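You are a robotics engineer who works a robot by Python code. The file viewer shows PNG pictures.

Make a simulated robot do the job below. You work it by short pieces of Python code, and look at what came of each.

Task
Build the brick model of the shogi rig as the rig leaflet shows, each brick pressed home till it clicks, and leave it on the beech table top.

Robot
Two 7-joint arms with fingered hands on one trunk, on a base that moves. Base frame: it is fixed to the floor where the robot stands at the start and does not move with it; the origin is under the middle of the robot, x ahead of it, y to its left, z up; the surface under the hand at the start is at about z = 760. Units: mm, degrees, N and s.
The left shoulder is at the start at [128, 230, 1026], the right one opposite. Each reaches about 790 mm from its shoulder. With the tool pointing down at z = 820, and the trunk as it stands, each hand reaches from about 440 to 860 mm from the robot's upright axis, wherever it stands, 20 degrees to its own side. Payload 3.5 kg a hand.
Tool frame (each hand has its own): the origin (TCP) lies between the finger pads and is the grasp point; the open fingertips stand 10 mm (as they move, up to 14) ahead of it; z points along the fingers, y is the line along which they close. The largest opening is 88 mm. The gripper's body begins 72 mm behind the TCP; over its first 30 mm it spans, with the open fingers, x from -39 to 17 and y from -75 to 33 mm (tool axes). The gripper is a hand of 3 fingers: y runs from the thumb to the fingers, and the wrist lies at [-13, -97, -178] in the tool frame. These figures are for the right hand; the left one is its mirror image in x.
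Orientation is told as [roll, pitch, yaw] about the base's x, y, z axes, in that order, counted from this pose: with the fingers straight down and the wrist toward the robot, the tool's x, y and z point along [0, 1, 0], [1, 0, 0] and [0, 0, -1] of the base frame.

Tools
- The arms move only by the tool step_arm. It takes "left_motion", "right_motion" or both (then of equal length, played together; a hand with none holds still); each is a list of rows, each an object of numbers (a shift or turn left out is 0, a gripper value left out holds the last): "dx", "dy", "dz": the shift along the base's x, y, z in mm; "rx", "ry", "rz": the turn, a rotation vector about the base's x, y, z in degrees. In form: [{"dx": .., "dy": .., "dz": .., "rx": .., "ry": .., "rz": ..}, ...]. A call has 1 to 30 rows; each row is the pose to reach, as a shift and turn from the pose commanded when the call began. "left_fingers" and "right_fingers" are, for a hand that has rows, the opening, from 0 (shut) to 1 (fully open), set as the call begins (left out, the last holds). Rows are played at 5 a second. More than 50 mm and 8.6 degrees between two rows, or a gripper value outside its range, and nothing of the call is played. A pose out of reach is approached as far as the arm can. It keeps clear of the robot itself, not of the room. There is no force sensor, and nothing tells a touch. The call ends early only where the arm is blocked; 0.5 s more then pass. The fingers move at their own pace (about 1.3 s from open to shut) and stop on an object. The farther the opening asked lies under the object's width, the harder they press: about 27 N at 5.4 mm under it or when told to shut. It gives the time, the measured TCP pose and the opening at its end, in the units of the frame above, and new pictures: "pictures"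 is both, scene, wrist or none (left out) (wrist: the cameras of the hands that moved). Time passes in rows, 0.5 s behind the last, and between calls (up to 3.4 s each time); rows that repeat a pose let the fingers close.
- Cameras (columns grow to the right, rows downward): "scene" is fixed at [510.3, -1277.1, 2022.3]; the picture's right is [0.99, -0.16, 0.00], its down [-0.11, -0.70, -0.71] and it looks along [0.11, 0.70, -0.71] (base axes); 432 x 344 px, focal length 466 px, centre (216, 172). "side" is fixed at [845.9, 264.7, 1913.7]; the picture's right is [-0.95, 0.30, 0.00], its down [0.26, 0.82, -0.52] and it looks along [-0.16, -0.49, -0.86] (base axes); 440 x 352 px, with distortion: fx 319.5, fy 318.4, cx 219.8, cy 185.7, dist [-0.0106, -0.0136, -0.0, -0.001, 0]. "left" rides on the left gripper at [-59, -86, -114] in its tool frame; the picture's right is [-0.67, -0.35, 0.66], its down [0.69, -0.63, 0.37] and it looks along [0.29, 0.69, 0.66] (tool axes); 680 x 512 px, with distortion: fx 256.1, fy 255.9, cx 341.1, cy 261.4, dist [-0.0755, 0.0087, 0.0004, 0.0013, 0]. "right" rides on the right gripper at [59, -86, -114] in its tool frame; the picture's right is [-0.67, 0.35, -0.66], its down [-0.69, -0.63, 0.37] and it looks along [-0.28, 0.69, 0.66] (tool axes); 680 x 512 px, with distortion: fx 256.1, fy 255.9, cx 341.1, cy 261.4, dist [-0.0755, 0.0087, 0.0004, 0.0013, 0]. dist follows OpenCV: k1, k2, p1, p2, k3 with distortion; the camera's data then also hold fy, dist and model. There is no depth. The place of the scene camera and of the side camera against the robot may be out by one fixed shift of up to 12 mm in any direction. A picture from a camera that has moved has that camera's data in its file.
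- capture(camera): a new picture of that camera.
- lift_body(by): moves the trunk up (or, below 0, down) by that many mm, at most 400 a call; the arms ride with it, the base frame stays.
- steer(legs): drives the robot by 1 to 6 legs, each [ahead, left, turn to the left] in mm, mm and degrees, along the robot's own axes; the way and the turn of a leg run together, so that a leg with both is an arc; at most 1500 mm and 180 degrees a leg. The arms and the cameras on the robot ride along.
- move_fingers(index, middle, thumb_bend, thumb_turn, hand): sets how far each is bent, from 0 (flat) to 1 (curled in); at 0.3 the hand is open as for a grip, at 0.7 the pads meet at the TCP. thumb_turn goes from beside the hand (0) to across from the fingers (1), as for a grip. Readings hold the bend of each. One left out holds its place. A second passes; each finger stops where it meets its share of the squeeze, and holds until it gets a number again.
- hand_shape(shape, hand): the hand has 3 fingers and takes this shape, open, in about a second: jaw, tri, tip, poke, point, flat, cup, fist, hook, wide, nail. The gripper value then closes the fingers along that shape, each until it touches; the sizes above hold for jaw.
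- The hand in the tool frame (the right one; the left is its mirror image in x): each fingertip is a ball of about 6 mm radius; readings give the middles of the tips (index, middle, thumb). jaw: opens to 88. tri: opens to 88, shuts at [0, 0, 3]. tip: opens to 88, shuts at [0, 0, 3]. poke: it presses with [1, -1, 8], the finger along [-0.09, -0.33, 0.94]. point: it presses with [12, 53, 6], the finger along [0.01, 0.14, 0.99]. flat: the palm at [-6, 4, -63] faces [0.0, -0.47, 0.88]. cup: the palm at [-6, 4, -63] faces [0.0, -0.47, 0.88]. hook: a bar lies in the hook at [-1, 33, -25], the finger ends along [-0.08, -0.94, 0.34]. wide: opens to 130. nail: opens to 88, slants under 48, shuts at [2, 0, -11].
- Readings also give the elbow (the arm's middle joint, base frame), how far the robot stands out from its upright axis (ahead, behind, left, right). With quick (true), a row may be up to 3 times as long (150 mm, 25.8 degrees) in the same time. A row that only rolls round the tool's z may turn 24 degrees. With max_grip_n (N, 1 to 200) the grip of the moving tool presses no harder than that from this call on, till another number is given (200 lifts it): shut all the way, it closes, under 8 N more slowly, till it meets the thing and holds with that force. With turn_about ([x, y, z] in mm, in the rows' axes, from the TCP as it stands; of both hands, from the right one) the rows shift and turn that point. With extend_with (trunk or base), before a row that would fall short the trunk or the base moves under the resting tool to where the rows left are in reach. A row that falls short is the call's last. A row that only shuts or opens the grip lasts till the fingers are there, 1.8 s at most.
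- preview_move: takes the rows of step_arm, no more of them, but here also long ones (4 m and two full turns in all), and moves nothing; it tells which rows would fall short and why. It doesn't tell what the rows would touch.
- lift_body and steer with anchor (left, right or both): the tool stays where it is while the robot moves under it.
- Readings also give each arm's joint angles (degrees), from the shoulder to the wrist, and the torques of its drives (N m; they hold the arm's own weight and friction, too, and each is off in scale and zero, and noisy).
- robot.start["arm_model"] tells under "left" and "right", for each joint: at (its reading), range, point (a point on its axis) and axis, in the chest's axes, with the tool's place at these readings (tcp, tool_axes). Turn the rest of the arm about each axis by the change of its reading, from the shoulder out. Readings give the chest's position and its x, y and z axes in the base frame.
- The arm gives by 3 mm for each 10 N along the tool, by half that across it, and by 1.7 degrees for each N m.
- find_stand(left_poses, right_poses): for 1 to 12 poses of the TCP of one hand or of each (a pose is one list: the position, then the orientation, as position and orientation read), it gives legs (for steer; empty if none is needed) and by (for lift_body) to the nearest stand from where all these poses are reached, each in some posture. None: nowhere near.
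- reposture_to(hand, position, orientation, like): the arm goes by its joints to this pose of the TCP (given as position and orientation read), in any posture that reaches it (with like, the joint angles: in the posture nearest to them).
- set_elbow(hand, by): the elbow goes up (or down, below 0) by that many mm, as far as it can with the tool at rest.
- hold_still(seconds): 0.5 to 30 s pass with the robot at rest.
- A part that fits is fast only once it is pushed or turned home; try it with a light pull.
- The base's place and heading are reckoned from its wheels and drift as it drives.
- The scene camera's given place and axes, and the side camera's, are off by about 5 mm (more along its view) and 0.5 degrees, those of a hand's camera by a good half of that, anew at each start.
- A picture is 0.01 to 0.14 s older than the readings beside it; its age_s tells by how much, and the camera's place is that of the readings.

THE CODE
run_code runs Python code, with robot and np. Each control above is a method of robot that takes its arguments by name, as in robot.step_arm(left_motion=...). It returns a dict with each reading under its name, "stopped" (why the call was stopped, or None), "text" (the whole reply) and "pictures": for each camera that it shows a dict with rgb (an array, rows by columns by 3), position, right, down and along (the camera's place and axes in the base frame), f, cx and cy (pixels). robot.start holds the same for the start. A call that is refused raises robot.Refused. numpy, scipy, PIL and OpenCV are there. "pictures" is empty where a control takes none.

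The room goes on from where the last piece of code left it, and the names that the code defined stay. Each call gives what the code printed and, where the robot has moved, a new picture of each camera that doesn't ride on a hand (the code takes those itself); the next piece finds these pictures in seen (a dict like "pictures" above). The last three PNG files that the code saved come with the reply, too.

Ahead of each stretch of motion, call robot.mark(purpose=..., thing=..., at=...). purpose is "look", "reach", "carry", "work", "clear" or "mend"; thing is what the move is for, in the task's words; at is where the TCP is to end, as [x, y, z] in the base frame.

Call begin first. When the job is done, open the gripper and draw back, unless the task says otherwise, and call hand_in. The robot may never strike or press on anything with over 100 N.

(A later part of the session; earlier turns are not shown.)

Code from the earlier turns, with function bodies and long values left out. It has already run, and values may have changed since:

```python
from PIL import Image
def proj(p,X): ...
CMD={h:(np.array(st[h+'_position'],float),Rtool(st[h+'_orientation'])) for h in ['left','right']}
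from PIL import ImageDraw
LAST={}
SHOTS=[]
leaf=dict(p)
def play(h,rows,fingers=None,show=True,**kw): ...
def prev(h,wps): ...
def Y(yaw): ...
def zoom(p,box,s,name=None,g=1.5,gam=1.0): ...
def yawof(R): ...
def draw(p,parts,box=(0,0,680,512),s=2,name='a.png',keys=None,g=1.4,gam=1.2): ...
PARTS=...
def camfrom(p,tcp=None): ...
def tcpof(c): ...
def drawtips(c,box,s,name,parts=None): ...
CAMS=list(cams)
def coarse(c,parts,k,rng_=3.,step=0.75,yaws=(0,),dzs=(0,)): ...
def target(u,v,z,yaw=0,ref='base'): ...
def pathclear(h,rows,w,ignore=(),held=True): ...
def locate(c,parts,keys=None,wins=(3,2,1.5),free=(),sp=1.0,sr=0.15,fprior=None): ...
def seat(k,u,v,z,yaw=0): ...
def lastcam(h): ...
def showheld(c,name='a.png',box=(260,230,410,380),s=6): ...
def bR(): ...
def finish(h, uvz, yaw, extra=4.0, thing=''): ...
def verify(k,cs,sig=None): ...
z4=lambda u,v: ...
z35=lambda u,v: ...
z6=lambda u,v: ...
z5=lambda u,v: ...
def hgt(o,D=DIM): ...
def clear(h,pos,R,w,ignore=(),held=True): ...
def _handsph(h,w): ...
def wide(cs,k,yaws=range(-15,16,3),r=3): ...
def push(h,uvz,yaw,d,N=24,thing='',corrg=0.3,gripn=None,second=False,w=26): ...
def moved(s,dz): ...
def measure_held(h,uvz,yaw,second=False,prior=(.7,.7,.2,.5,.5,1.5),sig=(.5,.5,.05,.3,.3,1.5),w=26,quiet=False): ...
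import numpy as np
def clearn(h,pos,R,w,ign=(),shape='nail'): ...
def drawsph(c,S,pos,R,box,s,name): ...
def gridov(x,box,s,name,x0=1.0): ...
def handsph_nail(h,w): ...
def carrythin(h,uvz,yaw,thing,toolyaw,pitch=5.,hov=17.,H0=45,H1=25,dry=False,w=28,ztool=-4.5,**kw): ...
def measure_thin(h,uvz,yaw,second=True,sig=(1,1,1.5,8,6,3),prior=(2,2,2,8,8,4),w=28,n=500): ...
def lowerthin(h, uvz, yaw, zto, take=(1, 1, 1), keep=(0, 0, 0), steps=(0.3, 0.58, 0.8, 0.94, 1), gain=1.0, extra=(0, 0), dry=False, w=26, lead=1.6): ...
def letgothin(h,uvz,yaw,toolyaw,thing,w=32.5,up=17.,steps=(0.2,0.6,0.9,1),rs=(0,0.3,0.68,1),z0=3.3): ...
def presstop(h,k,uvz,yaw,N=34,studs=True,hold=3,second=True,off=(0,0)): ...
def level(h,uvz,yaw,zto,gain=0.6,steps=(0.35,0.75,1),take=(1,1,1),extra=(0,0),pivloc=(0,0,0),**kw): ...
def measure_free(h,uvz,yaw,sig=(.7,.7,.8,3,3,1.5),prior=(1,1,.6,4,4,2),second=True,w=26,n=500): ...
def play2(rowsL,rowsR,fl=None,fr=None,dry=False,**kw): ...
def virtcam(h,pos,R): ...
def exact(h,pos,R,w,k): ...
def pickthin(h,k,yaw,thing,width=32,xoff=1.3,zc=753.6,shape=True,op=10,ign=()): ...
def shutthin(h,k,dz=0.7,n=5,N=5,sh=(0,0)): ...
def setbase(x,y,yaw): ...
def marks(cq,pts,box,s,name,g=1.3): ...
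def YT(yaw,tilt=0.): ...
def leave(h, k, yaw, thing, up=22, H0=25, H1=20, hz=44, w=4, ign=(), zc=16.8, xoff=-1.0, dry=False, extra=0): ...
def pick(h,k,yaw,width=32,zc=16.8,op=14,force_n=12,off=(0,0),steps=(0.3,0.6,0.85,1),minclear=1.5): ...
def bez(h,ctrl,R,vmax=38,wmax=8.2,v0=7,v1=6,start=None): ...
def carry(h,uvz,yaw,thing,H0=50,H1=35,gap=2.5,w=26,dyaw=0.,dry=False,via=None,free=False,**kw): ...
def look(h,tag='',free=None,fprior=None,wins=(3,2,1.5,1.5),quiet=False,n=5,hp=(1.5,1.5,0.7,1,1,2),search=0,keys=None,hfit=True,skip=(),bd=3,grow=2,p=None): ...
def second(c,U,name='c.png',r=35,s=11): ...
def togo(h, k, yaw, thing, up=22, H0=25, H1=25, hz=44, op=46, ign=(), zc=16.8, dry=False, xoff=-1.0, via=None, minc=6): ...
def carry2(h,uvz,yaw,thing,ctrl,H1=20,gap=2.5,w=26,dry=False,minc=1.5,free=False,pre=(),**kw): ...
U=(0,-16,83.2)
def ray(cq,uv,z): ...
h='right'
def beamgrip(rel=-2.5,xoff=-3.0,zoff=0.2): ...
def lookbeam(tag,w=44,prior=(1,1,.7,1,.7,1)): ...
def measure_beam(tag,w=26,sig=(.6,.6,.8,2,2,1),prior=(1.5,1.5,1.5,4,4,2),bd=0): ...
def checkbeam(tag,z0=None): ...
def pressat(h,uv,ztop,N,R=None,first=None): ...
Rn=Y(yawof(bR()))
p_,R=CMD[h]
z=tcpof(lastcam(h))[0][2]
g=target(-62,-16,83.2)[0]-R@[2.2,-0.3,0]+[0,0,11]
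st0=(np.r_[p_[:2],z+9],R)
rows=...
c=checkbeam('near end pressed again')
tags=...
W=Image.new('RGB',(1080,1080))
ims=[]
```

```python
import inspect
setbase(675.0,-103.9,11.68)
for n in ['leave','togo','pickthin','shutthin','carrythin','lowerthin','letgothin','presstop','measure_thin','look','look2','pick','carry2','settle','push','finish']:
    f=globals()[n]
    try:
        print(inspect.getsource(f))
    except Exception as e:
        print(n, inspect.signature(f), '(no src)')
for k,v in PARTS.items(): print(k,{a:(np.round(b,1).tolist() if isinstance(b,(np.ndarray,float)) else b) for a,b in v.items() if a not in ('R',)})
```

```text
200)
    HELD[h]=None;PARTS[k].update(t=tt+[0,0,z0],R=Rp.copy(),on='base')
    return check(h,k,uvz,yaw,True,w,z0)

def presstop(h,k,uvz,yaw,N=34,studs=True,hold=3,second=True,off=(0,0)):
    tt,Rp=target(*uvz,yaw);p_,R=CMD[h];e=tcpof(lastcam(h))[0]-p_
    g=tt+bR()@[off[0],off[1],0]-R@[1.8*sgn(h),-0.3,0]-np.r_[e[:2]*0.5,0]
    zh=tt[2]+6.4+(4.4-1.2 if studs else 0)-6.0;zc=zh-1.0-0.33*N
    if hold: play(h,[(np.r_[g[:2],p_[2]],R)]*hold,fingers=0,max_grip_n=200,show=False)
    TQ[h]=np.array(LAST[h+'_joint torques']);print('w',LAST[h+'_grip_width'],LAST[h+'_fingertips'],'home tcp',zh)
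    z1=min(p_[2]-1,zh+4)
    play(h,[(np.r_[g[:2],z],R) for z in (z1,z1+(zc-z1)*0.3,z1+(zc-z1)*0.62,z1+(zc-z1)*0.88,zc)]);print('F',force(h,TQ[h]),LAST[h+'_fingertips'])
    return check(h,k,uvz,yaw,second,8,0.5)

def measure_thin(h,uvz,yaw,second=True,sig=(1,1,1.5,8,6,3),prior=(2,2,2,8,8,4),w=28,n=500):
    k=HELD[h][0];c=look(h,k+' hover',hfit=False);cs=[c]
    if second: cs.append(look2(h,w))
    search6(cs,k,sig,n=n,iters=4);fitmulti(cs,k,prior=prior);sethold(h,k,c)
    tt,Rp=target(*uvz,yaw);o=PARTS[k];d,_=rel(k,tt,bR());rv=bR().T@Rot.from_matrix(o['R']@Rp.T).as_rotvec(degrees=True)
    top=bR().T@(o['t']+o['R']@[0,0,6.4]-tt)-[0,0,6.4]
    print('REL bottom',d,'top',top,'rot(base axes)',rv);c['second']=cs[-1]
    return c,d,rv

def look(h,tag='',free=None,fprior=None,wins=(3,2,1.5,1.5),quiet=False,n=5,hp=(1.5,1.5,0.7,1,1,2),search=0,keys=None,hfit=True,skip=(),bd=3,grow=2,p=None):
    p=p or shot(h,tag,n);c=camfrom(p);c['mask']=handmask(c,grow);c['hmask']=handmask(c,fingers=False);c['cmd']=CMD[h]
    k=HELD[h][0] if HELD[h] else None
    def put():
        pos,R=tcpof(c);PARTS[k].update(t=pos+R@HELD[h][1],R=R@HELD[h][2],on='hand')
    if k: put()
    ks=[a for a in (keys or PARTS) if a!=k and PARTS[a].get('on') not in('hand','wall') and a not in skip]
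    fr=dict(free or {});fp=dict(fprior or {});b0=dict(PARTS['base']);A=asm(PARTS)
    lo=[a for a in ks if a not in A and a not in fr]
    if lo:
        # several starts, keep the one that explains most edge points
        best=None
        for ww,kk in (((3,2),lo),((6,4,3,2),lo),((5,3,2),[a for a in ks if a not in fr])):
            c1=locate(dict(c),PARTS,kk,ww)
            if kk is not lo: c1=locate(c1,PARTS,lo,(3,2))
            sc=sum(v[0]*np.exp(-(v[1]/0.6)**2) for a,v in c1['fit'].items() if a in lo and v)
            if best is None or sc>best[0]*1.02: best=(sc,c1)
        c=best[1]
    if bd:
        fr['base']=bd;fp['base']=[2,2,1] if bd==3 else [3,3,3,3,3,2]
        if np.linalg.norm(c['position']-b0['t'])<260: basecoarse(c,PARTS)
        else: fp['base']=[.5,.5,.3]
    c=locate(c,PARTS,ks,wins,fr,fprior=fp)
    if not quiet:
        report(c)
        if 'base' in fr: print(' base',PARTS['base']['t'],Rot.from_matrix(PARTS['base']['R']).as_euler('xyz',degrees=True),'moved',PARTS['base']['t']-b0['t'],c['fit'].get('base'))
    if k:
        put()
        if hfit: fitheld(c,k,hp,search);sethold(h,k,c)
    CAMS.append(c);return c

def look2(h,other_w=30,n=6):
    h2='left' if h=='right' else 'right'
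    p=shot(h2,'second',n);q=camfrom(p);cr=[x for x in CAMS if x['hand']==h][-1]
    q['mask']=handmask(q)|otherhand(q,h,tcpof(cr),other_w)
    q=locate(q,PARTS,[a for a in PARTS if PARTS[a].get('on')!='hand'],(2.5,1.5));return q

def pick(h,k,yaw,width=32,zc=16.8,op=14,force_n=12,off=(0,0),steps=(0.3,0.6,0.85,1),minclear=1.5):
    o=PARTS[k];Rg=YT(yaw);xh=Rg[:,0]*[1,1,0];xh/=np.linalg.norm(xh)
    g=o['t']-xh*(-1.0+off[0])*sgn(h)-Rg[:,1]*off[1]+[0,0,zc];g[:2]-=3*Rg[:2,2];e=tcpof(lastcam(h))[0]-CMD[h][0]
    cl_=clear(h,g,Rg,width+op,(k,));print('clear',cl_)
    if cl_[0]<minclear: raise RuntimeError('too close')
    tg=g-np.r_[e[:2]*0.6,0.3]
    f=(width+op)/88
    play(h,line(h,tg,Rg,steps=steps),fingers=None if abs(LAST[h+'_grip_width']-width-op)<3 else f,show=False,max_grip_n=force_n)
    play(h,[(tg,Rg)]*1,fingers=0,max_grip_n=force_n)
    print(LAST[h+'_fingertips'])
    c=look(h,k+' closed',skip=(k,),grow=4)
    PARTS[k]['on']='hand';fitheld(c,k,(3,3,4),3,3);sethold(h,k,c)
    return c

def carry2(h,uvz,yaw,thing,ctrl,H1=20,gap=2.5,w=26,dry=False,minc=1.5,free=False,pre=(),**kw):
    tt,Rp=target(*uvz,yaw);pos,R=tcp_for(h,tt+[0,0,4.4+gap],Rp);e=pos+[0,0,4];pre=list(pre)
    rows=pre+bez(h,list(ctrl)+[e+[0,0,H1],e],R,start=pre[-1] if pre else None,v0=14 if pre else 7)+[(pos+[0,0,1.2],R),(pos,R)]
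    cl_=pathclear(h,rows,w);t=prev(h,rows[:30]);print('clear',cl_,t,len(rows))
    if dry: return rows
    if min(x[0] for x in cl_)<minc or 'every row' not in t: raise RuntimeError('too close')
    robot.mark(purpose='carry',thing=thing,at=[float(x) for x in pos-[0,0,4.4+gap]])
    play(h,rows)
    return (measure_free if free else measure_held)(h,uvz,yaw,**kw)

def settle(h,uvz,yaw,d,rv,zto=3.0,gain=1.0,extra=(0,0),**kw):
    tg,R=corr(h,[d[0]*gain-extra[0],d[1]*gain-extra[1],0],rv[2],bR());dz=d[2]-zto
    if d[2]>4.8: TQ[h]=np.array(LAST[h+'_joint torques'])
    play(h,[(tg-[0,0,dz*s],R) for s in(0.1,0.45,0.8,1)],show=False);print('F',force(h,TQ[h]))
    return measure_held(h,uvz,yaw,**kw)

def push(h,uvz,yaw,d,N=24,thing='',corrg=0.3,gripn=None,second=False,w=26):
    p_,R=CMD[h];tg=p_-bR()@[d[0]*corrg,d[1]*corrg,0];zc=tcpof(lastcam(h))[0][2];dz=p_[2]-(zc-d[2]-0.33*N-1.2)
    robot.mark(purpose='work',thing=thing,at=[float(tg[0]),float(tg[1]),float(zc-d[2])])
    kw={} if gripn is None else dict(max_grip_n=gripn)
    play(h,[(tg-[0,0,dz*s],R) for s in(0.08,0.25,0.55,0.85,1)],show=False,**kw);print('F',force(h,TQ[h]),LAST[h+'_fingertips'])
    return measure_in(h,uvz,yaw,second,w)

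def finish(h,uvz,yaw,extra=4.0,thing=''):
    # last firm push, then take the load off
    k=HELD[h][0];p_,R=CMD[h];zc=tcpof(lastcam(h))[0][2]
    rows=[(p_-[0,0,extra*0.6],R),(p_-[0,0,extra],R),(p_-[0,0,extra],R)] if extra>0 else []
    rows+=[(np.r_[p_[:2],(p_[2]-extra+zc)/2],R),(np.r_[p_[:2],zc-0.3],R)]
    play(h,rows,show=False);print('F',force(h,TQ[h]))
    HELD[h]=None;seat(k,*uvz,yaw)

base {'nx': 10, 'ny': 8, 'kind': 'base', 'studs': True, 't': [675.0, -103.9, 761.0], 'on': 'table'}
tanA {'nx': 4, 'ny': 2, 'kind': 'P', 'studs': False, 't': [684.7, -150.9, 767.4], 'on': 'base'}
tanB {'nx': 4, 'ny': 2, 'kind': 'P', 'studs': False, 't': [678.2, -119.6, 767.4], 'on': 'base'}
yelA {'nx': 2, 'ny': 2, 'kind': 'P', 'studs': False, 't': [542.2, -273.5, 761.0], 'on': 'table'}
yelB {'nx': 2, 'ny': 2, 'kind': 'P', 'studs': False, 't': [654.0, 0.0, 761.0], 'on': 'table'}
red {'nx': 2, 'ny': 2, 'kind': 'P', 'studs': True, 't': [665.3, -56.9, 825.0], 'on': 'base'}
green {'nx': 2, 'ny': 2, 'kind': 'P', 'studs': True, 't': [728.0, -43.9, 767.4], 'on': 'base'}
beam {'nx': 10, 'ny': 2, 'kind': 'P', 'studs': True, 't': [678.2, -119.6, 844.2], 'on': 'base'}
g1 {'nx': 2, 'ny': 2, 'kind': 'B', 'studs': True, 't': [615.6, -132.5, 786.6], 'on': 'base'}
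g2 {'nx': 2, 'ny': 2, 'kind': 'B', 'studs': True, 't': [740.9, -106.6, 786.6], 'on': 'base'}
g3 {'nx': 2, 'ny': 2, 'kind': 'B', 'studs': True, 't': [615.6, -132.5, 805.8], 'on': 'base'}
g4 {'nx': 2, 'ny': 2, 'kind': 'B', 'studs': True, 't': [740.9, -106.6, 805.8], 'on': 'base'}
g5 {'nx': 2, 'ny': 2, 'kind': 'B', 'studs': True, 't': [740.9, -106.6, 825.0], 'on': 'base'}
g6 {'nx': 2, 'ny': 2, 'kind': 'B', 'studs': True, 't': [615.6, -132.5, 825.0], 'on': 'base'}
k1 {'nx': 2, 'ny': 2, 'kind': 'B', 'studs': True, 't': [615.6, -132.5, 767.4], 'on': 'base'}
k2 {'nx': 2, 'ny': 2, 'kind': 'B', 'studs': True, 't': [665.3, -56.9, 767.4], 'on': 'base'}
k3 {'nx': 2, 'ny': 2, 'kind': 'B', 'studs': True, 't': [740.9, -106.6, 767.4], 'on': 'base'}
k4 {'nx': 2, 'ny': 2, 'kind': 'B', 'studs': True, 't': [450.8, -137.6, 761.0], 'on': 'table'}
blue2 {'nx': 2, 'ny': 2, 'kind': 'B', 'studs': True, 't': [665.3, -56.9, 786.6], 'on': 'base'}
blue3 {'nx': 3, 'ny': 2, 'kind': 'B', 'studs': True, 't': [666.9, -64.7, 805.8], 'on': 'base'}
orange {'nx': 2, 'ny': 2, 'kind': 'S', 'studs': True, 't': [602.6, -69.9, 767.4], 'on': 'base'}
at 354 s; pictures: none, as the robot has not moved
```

```python
from PIL import Image
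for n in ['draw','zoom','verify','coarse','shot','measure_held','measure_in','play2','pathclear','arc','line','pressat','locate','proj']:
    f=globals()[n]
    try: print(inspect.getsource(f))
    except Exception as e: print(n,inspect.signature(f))
print(type(leaf), getattr(leaf,'shape',None))
def avg(cam,n=6):
    ims=[robot.capture(camera=cam)['pictures'][cam]['rgb'].astype(float) for _ in range(n)]
    return np.clip(np.mean(ims,0),0,255).astype(np.uint8)
im=avg('side');Image.fromarray(im).resize((1320,1056),Image.LANCZOS).save('a.png')
im=avg('left');Image.fromarray(im).resize((1360,1024),Image.LANCZOS).save('b.png')
im=avg('right');Image.fromarray(im).resize((1360,1024),Image.LANCZOS).save('c.png')
```

```text
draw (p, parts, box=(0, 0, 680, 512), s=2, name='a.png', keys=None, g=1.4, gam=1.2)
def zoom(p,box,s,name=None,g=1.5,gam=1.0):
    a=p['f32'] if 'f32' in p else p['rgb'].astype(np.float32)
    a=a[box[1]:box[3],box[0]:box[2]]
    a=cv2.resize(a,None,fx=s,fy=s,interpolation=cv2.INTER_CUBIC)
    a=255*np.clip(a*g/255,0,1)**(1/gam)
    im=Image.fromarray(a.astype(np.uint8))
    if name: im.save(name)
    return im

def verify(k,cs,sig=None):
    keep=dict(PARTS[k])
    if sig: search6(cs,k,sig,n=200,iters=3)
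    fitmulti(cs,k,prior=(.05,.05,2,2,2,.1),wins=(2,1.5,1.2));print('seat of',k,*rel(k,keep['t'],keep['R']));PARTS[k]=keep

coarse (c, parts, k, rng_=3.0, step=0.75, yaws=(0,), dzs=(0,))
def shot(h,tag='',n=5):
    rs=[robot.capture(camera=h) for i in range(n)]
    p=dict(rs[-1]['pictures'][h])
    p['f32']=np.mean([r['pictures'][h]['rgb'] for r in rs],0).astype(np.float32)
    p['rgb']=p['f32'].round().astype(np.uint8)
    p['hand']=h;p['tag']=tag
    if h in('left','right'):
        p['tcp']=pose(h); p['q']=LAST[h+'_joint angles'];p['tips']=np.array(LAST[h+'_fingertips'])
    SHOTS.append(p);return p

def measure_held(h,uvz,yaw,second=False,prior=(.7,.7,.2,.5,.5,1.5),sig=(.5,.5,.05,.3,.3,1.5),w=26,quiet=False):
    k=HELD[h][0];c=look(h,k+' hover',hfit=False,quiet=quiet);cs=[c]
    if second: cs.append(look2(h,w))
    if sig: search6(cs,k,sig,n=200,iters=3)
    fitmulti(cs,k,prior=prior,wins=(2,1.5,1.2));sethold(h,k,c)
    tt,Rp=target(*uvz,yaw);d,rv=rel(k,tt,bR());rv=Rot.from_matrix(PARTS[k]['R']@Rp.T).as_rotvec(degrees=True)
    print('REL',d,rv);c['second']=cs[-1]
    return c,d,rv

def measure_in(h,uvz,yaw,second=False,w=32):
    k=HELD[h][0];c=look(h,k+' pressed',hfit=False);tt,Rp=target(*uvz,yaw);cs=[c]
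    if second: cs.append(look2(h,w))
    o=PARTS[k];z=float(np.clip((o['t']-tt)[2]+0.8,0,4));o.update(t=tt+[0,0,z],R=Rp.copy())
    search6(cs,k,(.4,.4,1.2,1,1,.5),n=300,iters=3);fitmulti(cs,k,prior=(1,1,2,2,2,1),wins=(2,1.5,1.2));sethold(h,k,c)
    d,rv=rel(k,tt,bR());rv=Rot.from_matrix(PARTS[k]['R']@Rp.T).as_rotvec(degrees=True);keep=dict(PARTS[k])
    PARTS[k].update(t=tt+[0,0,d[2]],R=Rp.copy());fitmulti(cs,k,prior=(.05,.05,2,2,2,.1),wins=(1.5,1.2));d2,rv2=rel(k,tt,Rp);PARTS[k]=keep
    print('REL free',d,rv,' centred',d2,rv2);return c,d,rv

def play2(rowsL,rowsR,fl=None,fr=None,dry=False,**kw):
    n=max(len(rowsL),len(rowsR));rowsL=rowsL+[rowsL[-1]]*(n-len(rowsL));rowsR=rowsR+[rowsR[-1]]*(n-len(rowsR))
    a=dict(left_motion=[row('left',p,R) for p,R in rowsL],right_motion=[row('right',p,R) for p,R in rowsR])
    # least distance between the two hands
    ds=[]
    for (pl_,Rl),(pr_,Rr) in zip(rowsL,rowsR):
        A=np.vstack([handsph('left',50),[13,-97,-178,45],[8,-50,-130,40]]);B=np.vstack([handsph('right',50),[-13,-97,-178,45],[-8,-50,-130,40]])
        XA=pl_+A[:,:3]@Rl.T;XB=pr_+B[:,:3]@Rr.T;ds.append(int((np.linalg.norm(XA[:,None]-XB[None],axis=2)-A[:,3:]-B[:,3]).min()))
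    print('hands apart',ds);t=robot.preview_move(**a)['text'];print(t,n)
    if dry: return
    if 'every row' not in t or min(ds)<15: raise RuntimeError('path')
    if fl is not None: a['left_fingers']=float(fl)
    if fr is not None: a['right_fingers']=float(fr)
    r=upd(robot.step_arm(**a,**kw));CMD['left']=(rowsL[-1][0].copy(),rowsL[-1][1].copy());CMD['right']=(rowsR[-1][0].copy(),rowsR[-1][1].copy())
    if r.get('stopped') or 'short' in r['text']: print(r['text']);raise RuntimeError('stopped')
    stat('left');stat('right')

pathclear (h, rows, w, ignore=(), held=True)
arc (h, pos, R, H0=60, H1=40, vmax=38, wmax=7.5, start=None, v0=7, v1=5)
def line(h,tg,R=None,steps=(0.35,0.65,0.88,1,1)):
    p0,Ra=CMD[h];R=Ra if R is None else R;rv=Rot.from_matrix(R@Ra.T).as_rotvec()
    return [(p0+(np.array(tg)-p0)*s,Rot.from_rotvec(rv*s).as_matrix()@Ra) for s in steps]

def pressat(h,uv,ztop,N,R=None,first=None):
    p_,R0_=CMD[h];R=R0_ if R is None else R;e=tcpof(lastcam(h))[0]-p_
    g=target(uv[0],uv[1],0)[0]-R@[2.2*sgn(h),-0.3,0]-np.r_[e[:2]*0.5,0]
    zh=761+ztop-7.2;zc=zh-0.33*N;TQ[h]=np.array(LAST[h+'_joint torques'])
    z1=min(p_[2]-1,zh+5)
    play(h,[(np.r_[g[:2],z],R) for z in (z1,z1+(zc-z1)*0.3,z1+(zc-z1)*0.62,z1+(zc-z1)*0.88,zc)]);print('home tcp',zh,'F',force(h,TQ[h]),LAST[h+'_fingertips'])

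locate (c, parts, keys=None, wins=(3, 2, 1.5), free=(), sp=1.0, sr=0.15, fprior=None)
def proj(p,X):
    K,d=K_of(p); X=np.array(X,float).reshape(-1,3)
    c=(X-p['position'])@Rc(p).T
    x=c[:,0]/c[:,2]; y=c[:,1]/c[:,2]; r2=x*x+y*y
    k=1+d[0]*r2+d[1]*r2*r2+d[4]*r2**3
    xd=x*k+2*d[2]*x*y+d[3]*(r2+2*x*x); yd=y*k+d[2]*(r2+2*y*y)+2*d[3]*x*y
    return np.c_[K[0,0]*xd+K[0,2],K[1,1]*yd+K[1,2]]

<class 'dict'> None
at 354 s; pictures: a.png, b.png, c.png
```

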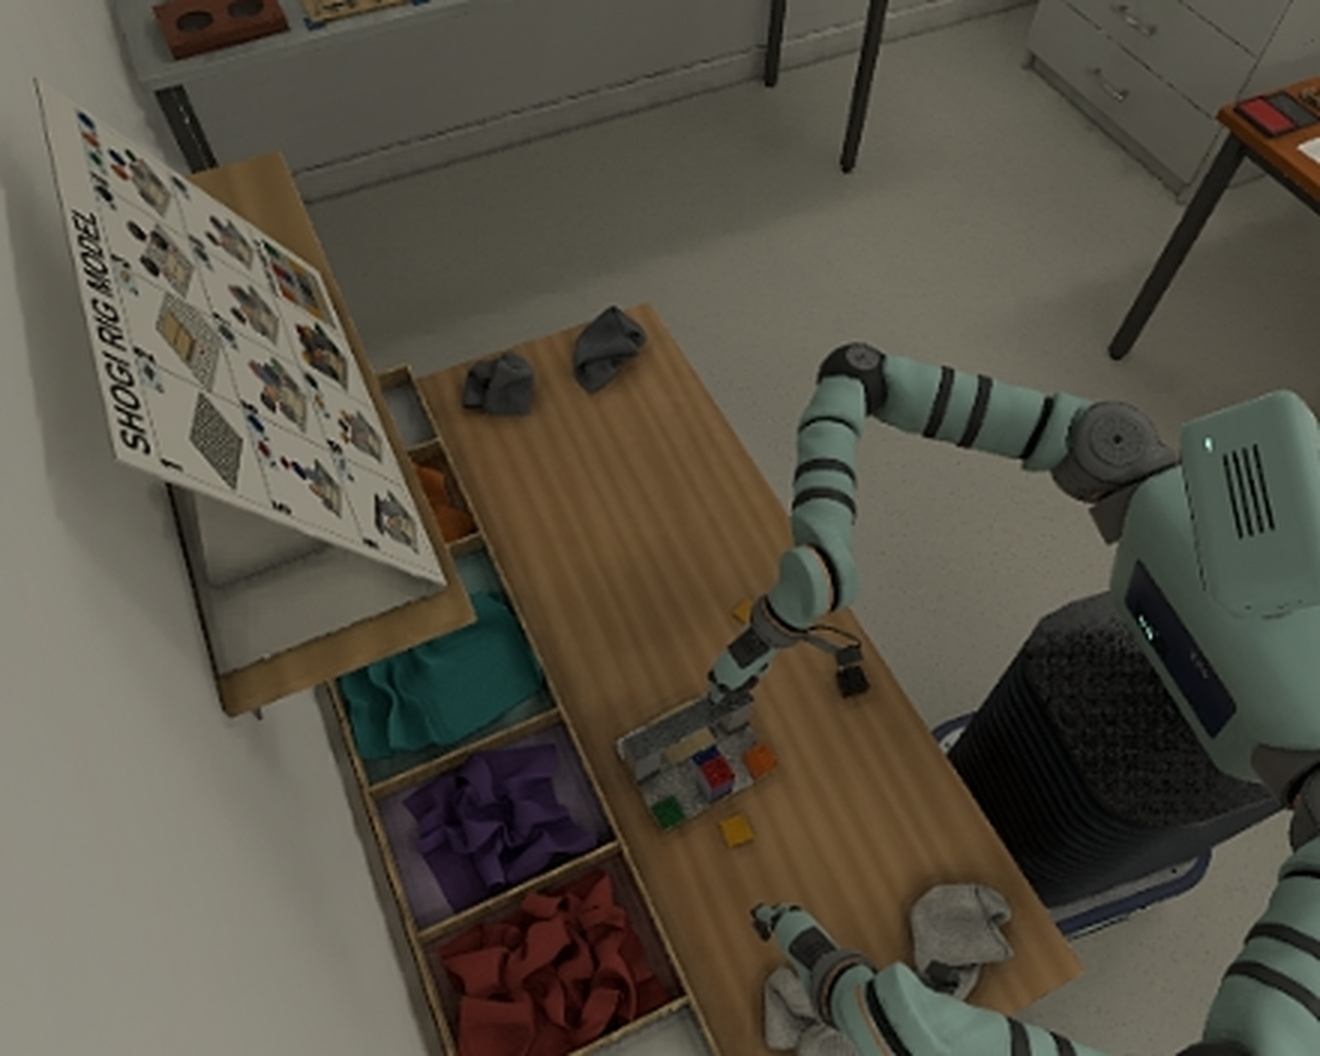

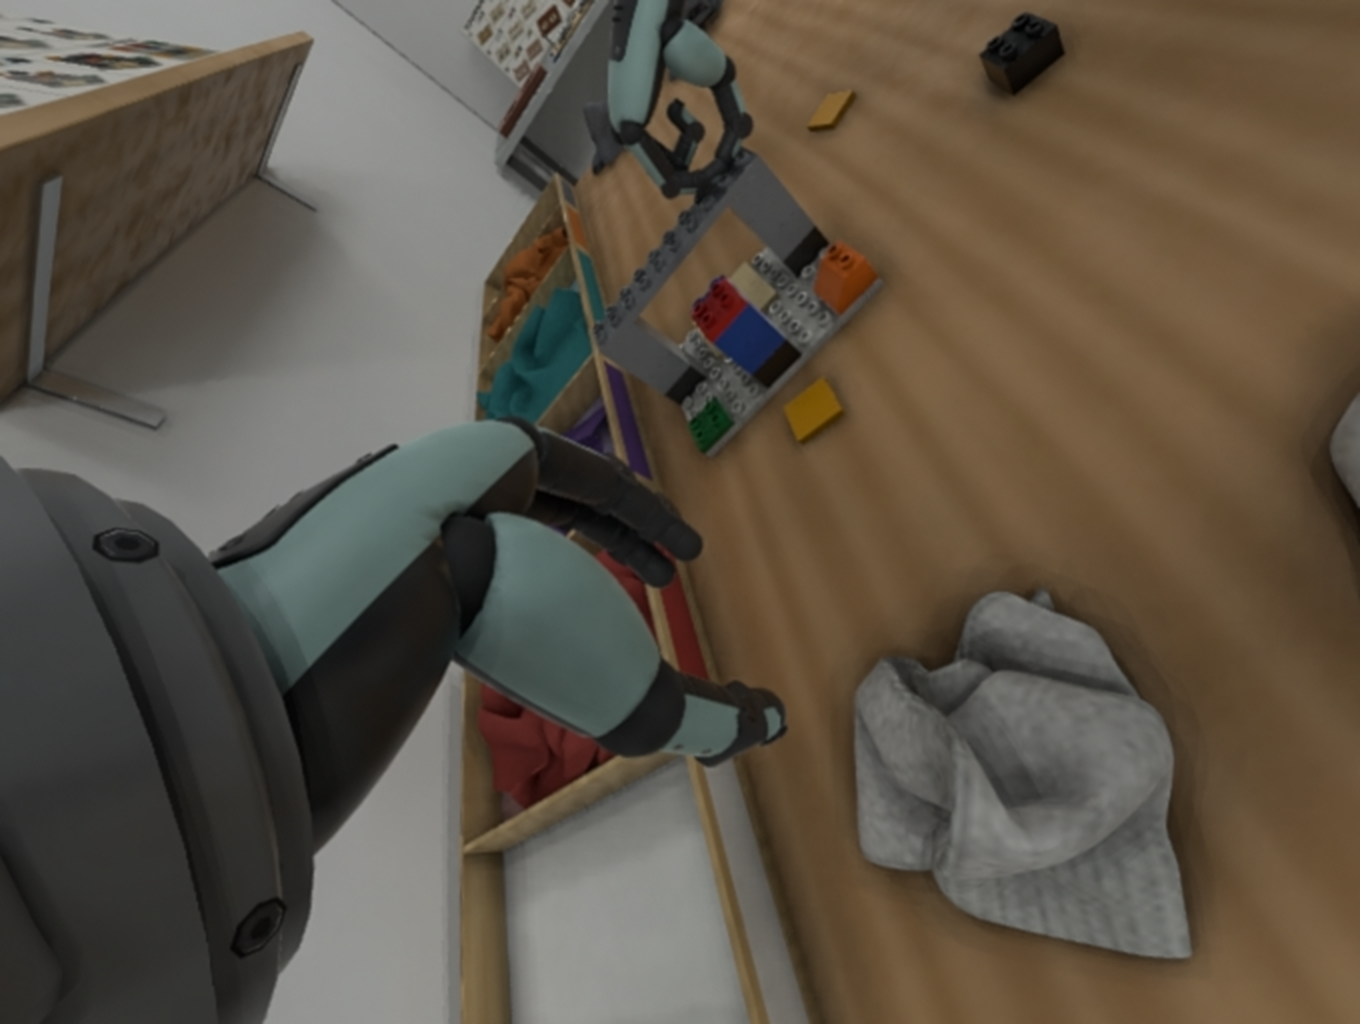

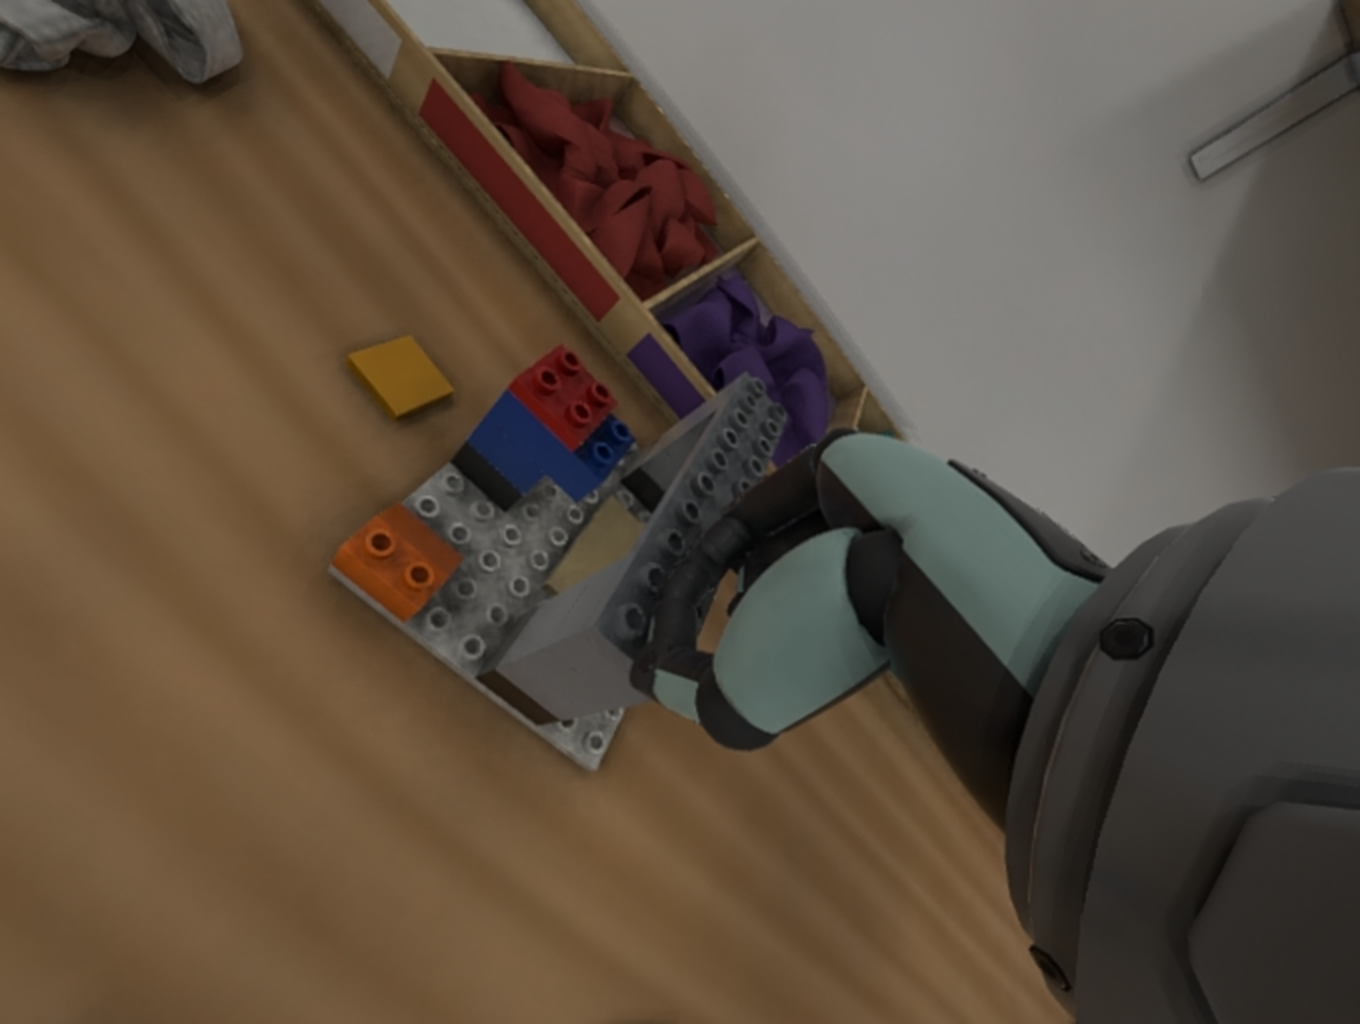

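```python
c=look(h,'relocate',skip=('yelB',),bd=0,quiet=True)
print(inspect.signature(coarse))
coarse(c,PARTS,'yelB',rng_=10,step=1.0,yaws=(-15,-10,-5,0,5,10,15));print(PARTS['yelB']['t'],yawof(PARTS['yelB']['R']))
c=look(h,'relocate',free={'yelB':3},bd=0);print(PARTS['yelB']['t'],yawof(PARTS['yelB']['R']),c['fit'].get('yelB'))
draw(c,PARTS,(150,140,400,400),4,'a.png')
print(PARTS['yelA']['t'],yawof(PARTS['yelA']['R']))
rows=leave(h,'yelA',28.6,'yellow tile',up=18,H0=15,H1=30,hz=30,zc=-6,xoff=1.0,dry=True)
for p_,R_ in rows: print(np.round(p_,1),round(yawof(R_),1))
print([ (s['tag'],s.get('time'),s.get('age_s')) for s in SHOTS[-5:]], LAST.keys())
```

```text
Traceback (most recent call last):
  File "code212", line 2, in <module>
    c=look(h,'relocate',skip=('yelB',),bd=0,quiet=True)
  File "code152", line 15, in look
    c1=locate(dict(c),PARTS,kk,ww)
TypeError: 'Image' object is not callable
at 354 s; pictures: none, as the robot has not moved
```

```python
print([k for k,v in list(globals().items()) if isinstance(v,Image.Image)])
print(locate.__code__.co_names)
import traceback
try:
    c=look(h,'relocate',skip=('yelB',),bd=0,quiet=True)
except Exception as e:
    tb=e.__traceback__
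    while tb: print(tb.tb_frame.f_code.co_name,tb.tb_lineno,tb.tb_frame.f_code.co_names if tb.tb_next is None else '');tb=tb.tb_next
```

```text
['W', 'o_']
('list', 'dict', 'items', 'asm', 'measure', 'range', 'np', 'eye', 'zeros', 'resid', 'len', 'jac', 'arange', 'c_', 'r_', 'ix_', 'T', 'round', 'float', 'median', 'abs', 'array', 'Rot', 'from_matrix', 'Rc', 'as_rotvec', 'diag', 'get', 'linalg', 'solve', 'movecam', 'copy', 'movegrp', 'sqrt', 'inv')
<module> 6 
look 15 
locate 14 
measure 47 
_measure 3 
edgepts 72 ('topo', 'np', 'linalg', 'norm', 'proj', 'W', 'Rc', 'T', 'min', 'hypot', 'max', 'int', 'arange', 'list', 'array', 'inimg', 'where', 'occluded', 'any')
at 354 s; pictures: none, as the robot has not moved
```

```python
import dis,types
for name,fn in list(globals().items()):
    if isinstance(fn,types.FunctionType) and fn.__globals__ is globals():
        def walk(co):
            ins=list(dis.get_instructions(co))
            for i,x in enumerate(ins):
                if x.opname=='LOAD_GLOBAL' and x.argval in('W','o_'):
                    print(name,[ (y.opname[:9],y.argval) for y in ins[i:i+9]])
            for k_ in co.co_consts:
                if isinstance(k_,types.CodeType): walk(k_)
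        walk(fn.__code__)
```

```text
edgepts [('LOAD_GLOB', 'W'), ('LOAD_FAST', ('o', 'V')), ('CALL', 2), ('CALL', 2), ('STORE_FAS', 'uvV'), ('BUILD_LIS', 0), ('STORE_FAS', 'A'), ('BUILD_LIS', 0), ('STORE_FAS', 'B')]
edgepts [('LOAD_GLOB', 'W'), ('LOAD_FAST', ('o', 'V')), ('CALL', 2), ('LOAD_FAST', 'C'), ('BINARY_OP', 10), ('LOAD_GLOB', 'Rc'), ('LOAD_FAST', 'p'), ('CALL', 1), ('LOAD_ATTR', 'T')]
edgepts [('LOAD_GLOB', 'W'), ('LOAD_FAST', ('o', 'V')), ('LOAD_FAST', 'A'), ('BINARY_SU', None), ('LOAD_CONS', 1), ('LOAD_FAST', 'T'), ('LOAD_CONS', None), ('LOAD_CONS', None), ('BUILD_SLI', 2)]
resid [('LOAD_GLOB', 'W'), ('LOAD_FAST', ('o', 'V')), ('LOAD_FAST', 'A'), ('BINARY_SU', None), ('LOAD_CONS', 1), ('LOAD_FAST', 'T'), ('LOAD_CONS', None), ('LOAD_CONS', None), ('BUILD_SLI', 2)]
resid [('LOAD_GLOB', 'W'), ('LOAD_FAST', 'o'), ('LOAD_GLOB', 'studs'), ('LOAD_FAST', ('o', 'D')), ('CALL', 2), ('LOAD_FAST', 'I'), ('BINARY_SU', None), ('CALL', 2), ('CALL', 2)]
draw [('LOAD_GLOB', 'W'), ('LOAD_FAST', 'o'), ('LOAD_GLOB', 'studs'), ('LOAD_FAST', 'o'), ('CALL', 1), ('CALL', 2), ('STORE_FAS', 'X'), ('LOAD_GLOB', 'len'), ('LOAD_FAST', 'X')]
escore [('LOAD_GLOB', 'W'), ('LOAD_FAST', ('o', 'V')), ('LOAD_FAST', 'A'), ('BINARY_SU', None), ('LOAD_CONS', 1), ('LOAD_FAST', 'T'), ('LOAD_CONS', None), ('LOAD_CONS', None), ('BUILD_SLI', 2)]
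sscore [('LOAD_GLOB', 'W'), ('LOAD_FAST', 'o'), ('LOAD_GLOB', 'studs'), ('LOAD_FAST', 'o'), ('CALL', 1), ('CALL', 2), ('STORE_DER', 'S'), ('LOAD_GLOB', 'len'), ('LOAD_DERE', 'S')]
_measure [('LOAD_GLOB', 'W'), ('LOAD_FAST', 'o'), ('LOAD_FAST', 'S'), ('CALL', 2), ('STORE_FAS', 'X'), ('LOAD_GLOB', 'proj'), ('LOAD_FAST', 'p'), ('LOAD_FAST', 'X'), ('CALL', 2)]
basecoarse [('LOAD_GLOB', 'W'), ('LOAD_DERE', 'b'), ('LOAD_GLOB', 'studs'), ('LOAD_DERE', 'b'), ('CALL', 1), ('CALL', 2), ('STORE_DER', 'S'), ('LOAD_GLOB', 'proj'), ('LOAD_DERE', 'c')]
at 354 s; pictures: none, as the robot has not moved
```

```python
def W(o,X): return o['t']+np.asarray(X,float)@o['R'].T
setbase(675.0,-103.9,11.68)
c=look(h,'relocate',skip=('yelB',),bd=0,quiet=True)
coarse(c,PARTS,'yelB',rng_=10,step=1.0,yaws=(-15,-10,-5,0,5,10,15));print(PARTS['yelB']['t'],yawof(PARTS['yelB']['R']))
c=look(h,'relocate',free={'yelB':3},bd=0);print(PARTS['yelB']['t'],yawof(PARTS['yelB']['R']),c['fit'].get('yelB'))
draw(c,PARTS,(150,140,400,400),4,'a.png')
print(PARTS['yelA']['t'],yawof(PARTS['yelA']['R']))
rows=leave(h,'yelA',28.6,'yellow tile',up=18,H0=15,H1=30,hz=30,zc=-6,xoff=1.0,dry=True)
for p_,R_ in rows: print(np.round(p_,1),round(yawof(R_),1))
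print([ (s['tag'],s.get('time'),s.get('age_s')) for s in SHOTS[-5:]], LAST.keys())
```

```text
[656.  -1. 761.] 1.827350280321684
vision tcp [ 618.5  -134.76  846.48] [ 0.18 -0.6  11.24] -read [-1.8  -0.06 -0.02] [-0.12 -0.02 -0.06] -cmd [-1.84 -0.12 12.42] sd [0.21 0.25 0.19 0.07 0.06 0.05]
[655.9   -1.16 761.  ] 2.4609226998041414 (64, 0.11)
[ 542.18 -273.45  761.  ] 28.76272851532024
clear [(14.5, 'beam'), (16.3, 'beam'), (15.8, 'beam'), (32.1, 'beam'), (56.0, 'beam'), (58.3, 'yelA'), (45.6, 'yelA'), (34.9, 'yelA'), (28.6, 'yelA')]
every row is in reach 12
[ 620.3 -134.6  840.3] 101.6
[ 620.3 -134.6  847.5] 101.6
[ 620.3 -134.6  854.6] 101.6
[ 620.3 -134.6  864.5] 101.6
[ 614.5 -145.1  866.3] 102.9
[ 603.2 -165.5  860.7] 105.4
[ 587.3 -194.1  849.4] 108.8
[ 570.7 -223.9  834.8] 112.5
[ 557.5 -247.6  820.7] 115.3
[ 548.5 -263.9  808. ] 117.3
[ 543.6 -272.6  797.3] 118.4
[ 542.7 -274.3  791. ] 118.6
[('second', None, 0.027), ('relocate', None, 0.038), ('relocate', None, 0.038), ('relocate', None, 0.038), ('relocate', None, 0.038)] dict_keys(['stopped', 'text', 't', 'left_position', 'left_orientation', 'left_grip_width', 'left_shape', 'left_bend', 'left_fingertips', 'left_joint angles', 'left_joint torques', 'left_elbow', 'right_position', 'right_orientation', 'right_grip_width', 'right_shape', 'right_bend', 'right_fingertips', 'right_joint angles', 'right_joint torques', 'right_elbow', "right joints allow a turn about the tool's z of", 'trunk travel left (down, up)', 'robot x, y, heading', 'stands out', 'chest position', 'chest axes', 'pictures'])
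at 354 s; pictures: scene, side, a.png
```

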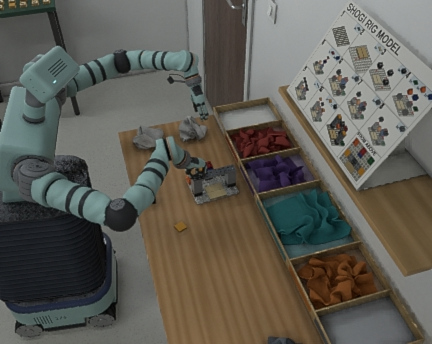

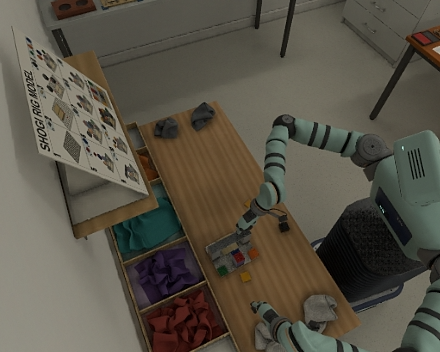

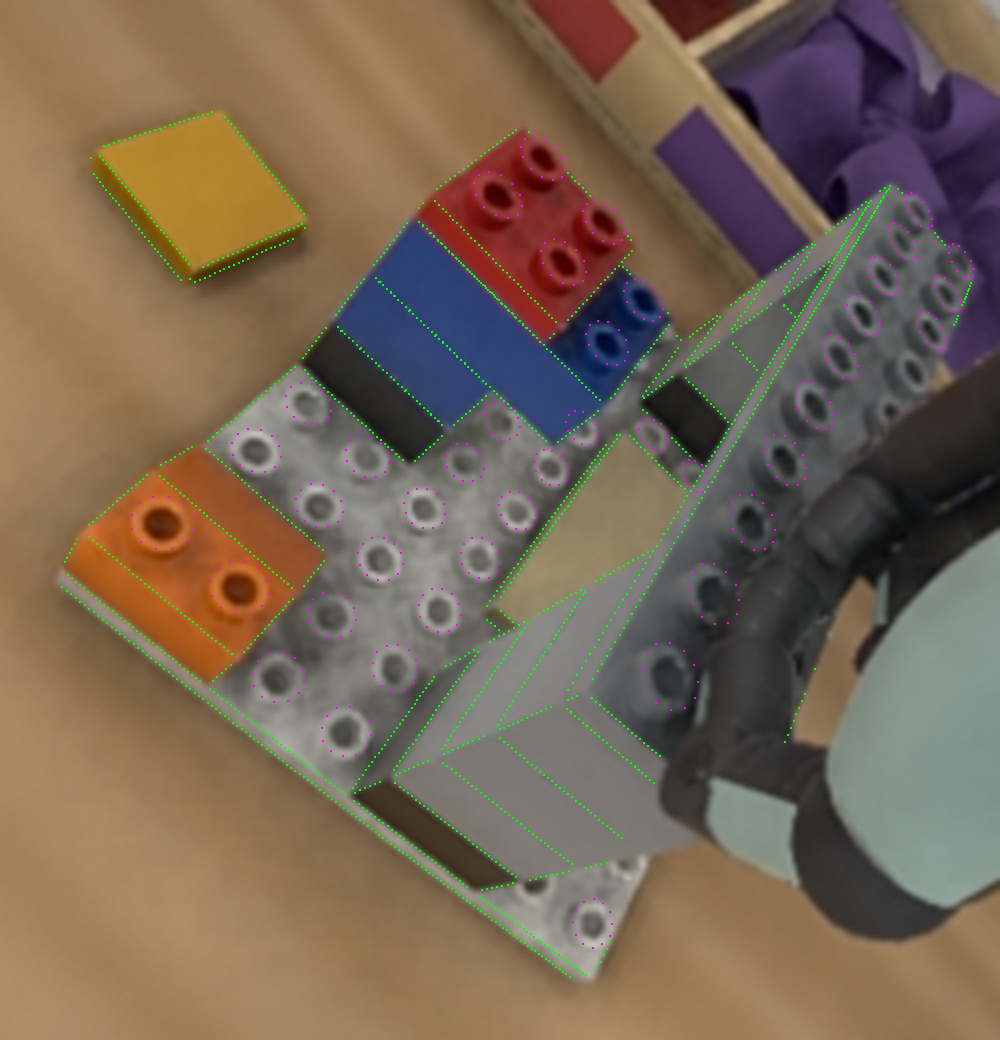

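```python
c=leave(h,'yelA',28.7,'yellow tile',up=18,H0=15,H1=30,hz=30,zc=-6,xoff=1.0)
uv=proj(c,PARTS['yelA']['t'][None])[0]
draw(c,PARTS,(0,0,680,512),2,'a.png')
print(LAST['t'],LAST[h+'_shape'])
```

```text
clear [(14.5, 'beam'), (16.3, 'beam'), (15.8, 'beam'), (32.1, 'beam'), (55.9, 'beam'), (58.3, 'yelA'), (45.6, 'yelA'), (34.9, 'yelA'), (28.6, 'yelA')]
every row is in reach 12
right t 357.1 at [ 544.3 -274.1  792.2] [0.3, 0.1, 28.4] err [1.64 0.23 1.2 ] [ 0.22  0.23 -0.3 ] w 0.0
vision tcp [ 543.36 -274.7   791.31] [ 0.34  0.09 28.5 ] -read [-0.94 -0.6  -0.89] [0.04 0.01 0.1 ] -cmd [ 0.7  -0.37  0.31] sd [0.21 0.2  0.25 0.05 0.05 0.07]
 base [ 676.32 -103.49  761.  ] [ 0.    0.   12.35] moved [1.32 0.41 0.  ] (166, 0.61)
yelA [ 542.13 -273.57  761.  ] 28.574936583036447 (72, 0.26)
357.1 nail
at 357 s; pictures: scene, side, a.png
```

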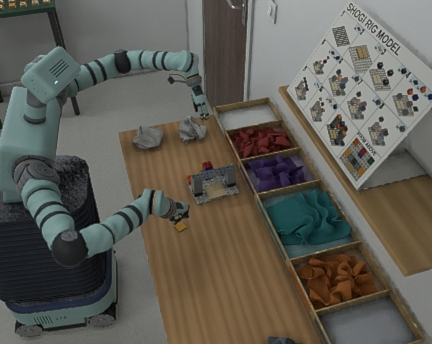

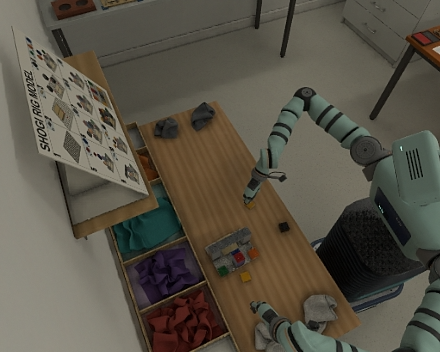

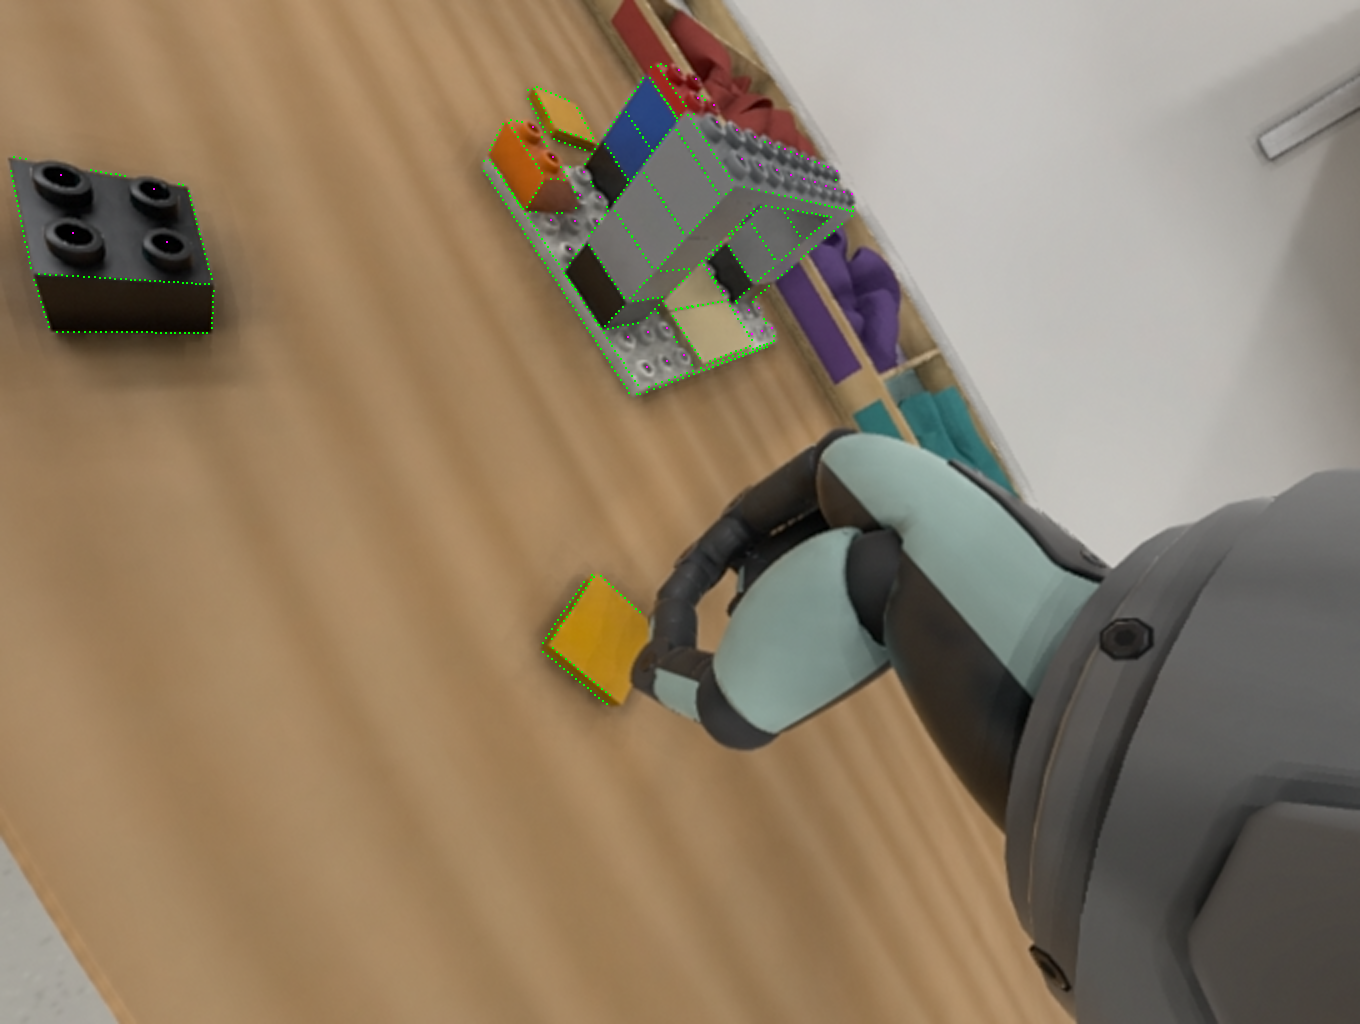

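```python
for i in range(3):
    c=look(h,'over yelA',free={'yelA':3},p=SHOTS[-1] if i else None)
print(PARTS['yelA']['t'],yawof(PARTS['yelA']['R']),c['fit'])
c=pickthin(h,'yelA',yawof(PARTS['yelA']['R']),'yellow tile',zc=753.8,xoff=1.0,op=9)
showheld(c)
```

```text
vision tcp [ 543.48 -274.74  791.52] [ 0.32  0.1  28.55] -read [-0.82 -0.64 -0.68] [0.01 0.01 0.15] -cmd [ 0.82 -0.41  0.52] sd [0.21 0.2  0.25 0.05 0.05 0.07]
 base [ 676.49 -103.22  761.  ] [ 0.    0.   12.43] moved [0.17 0.26 0.  ] (169, 0.54)
vision tcp [ 543.52 -274.71  791.54] [ 0.31  0.1  28.57] -read [-0.78 -0.61 -0.66] [0.01 0.01 0.17] -cmd [ 0.86 -0.38  0.54] sd [0.21 0.2  0.25 0.05 0.05 0.07]
 base [ 676.51 -103.12  761.  ] [ 0.    0.   12.45] moved [0.02 0.1  0.  ] (169, 0.51)
vision tcp [ 543.54 -274.69  791.54] [ 0.31  0.1  28.57] -read [-0.76 -0.59 -0.66] [0.01 0.01 0.17] -cmd [ 0.88 -0.36  0.54] sd [0.21 0.2  0.25 0.05 0.05 0.07]
 base [ 676.51 -103.08  761.  ] [ 0.    0.   12.46] moved [-0.    0.04  0.  ] (169, 0.51)
[ 542.45 -273.57  761.  ] 28.6308063466109 {'base': (169, 0.51), 'tanA': (41, 0.68), 'tanB': (12, 1.23), 'yelA': (72, 0.25), 'yelB': (46, 0.64), 'red': (23, 0.31), 'beam': (78, 0.31), 'g1': (48, 0.23), 'g2': (24, 0.26), 'g3': (43, 0.43), 'g4': (20, 0.46), 'g5': (16, 0.13), 'g6': (55, 0.51), 'k1': (49, 0.22), 'k2': (17, 0.35), 'k3': (25, 0.27), 'k4': (144, 0.37), 'blue2': (21, 0.33), 'blue3': (22, 0.19), 'orange': (60, 0.56)}
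clear (68.6, 'base')
right t 358.6 at [ 544.2 -273.4  755.6] [0.3, 0.0, 28.4] err [1.27 0.63 1.8 ] [ 0.26  0.14 -0.23] w 42.1
F [2.39 1.38 3.42] [[0.8, 25.6, -11.0], [-6.9, -2.8, -40.4], [-0.2, -26.3, -12.2]]
vision tcp [ 544.22 -273.87  755.28] [ 0.3  -0.05 28.53] -read [ 0.02 -0.47 -0.32] [ 0.02 -0.04  0.13] -cmd [1.3  0.16 1.48] sd [0.18 0.2  0.2  0.05 0.04 0.07]
 base [ 676.48 -103.05  761.  ] [ 0.    0.   12.42] moved [-0.03  0.03  0.  ] (175, 0.59)
part in tool [ 1.59 -1.5  -5.71]
at 359 s; pictures: scene, side, a.png
```

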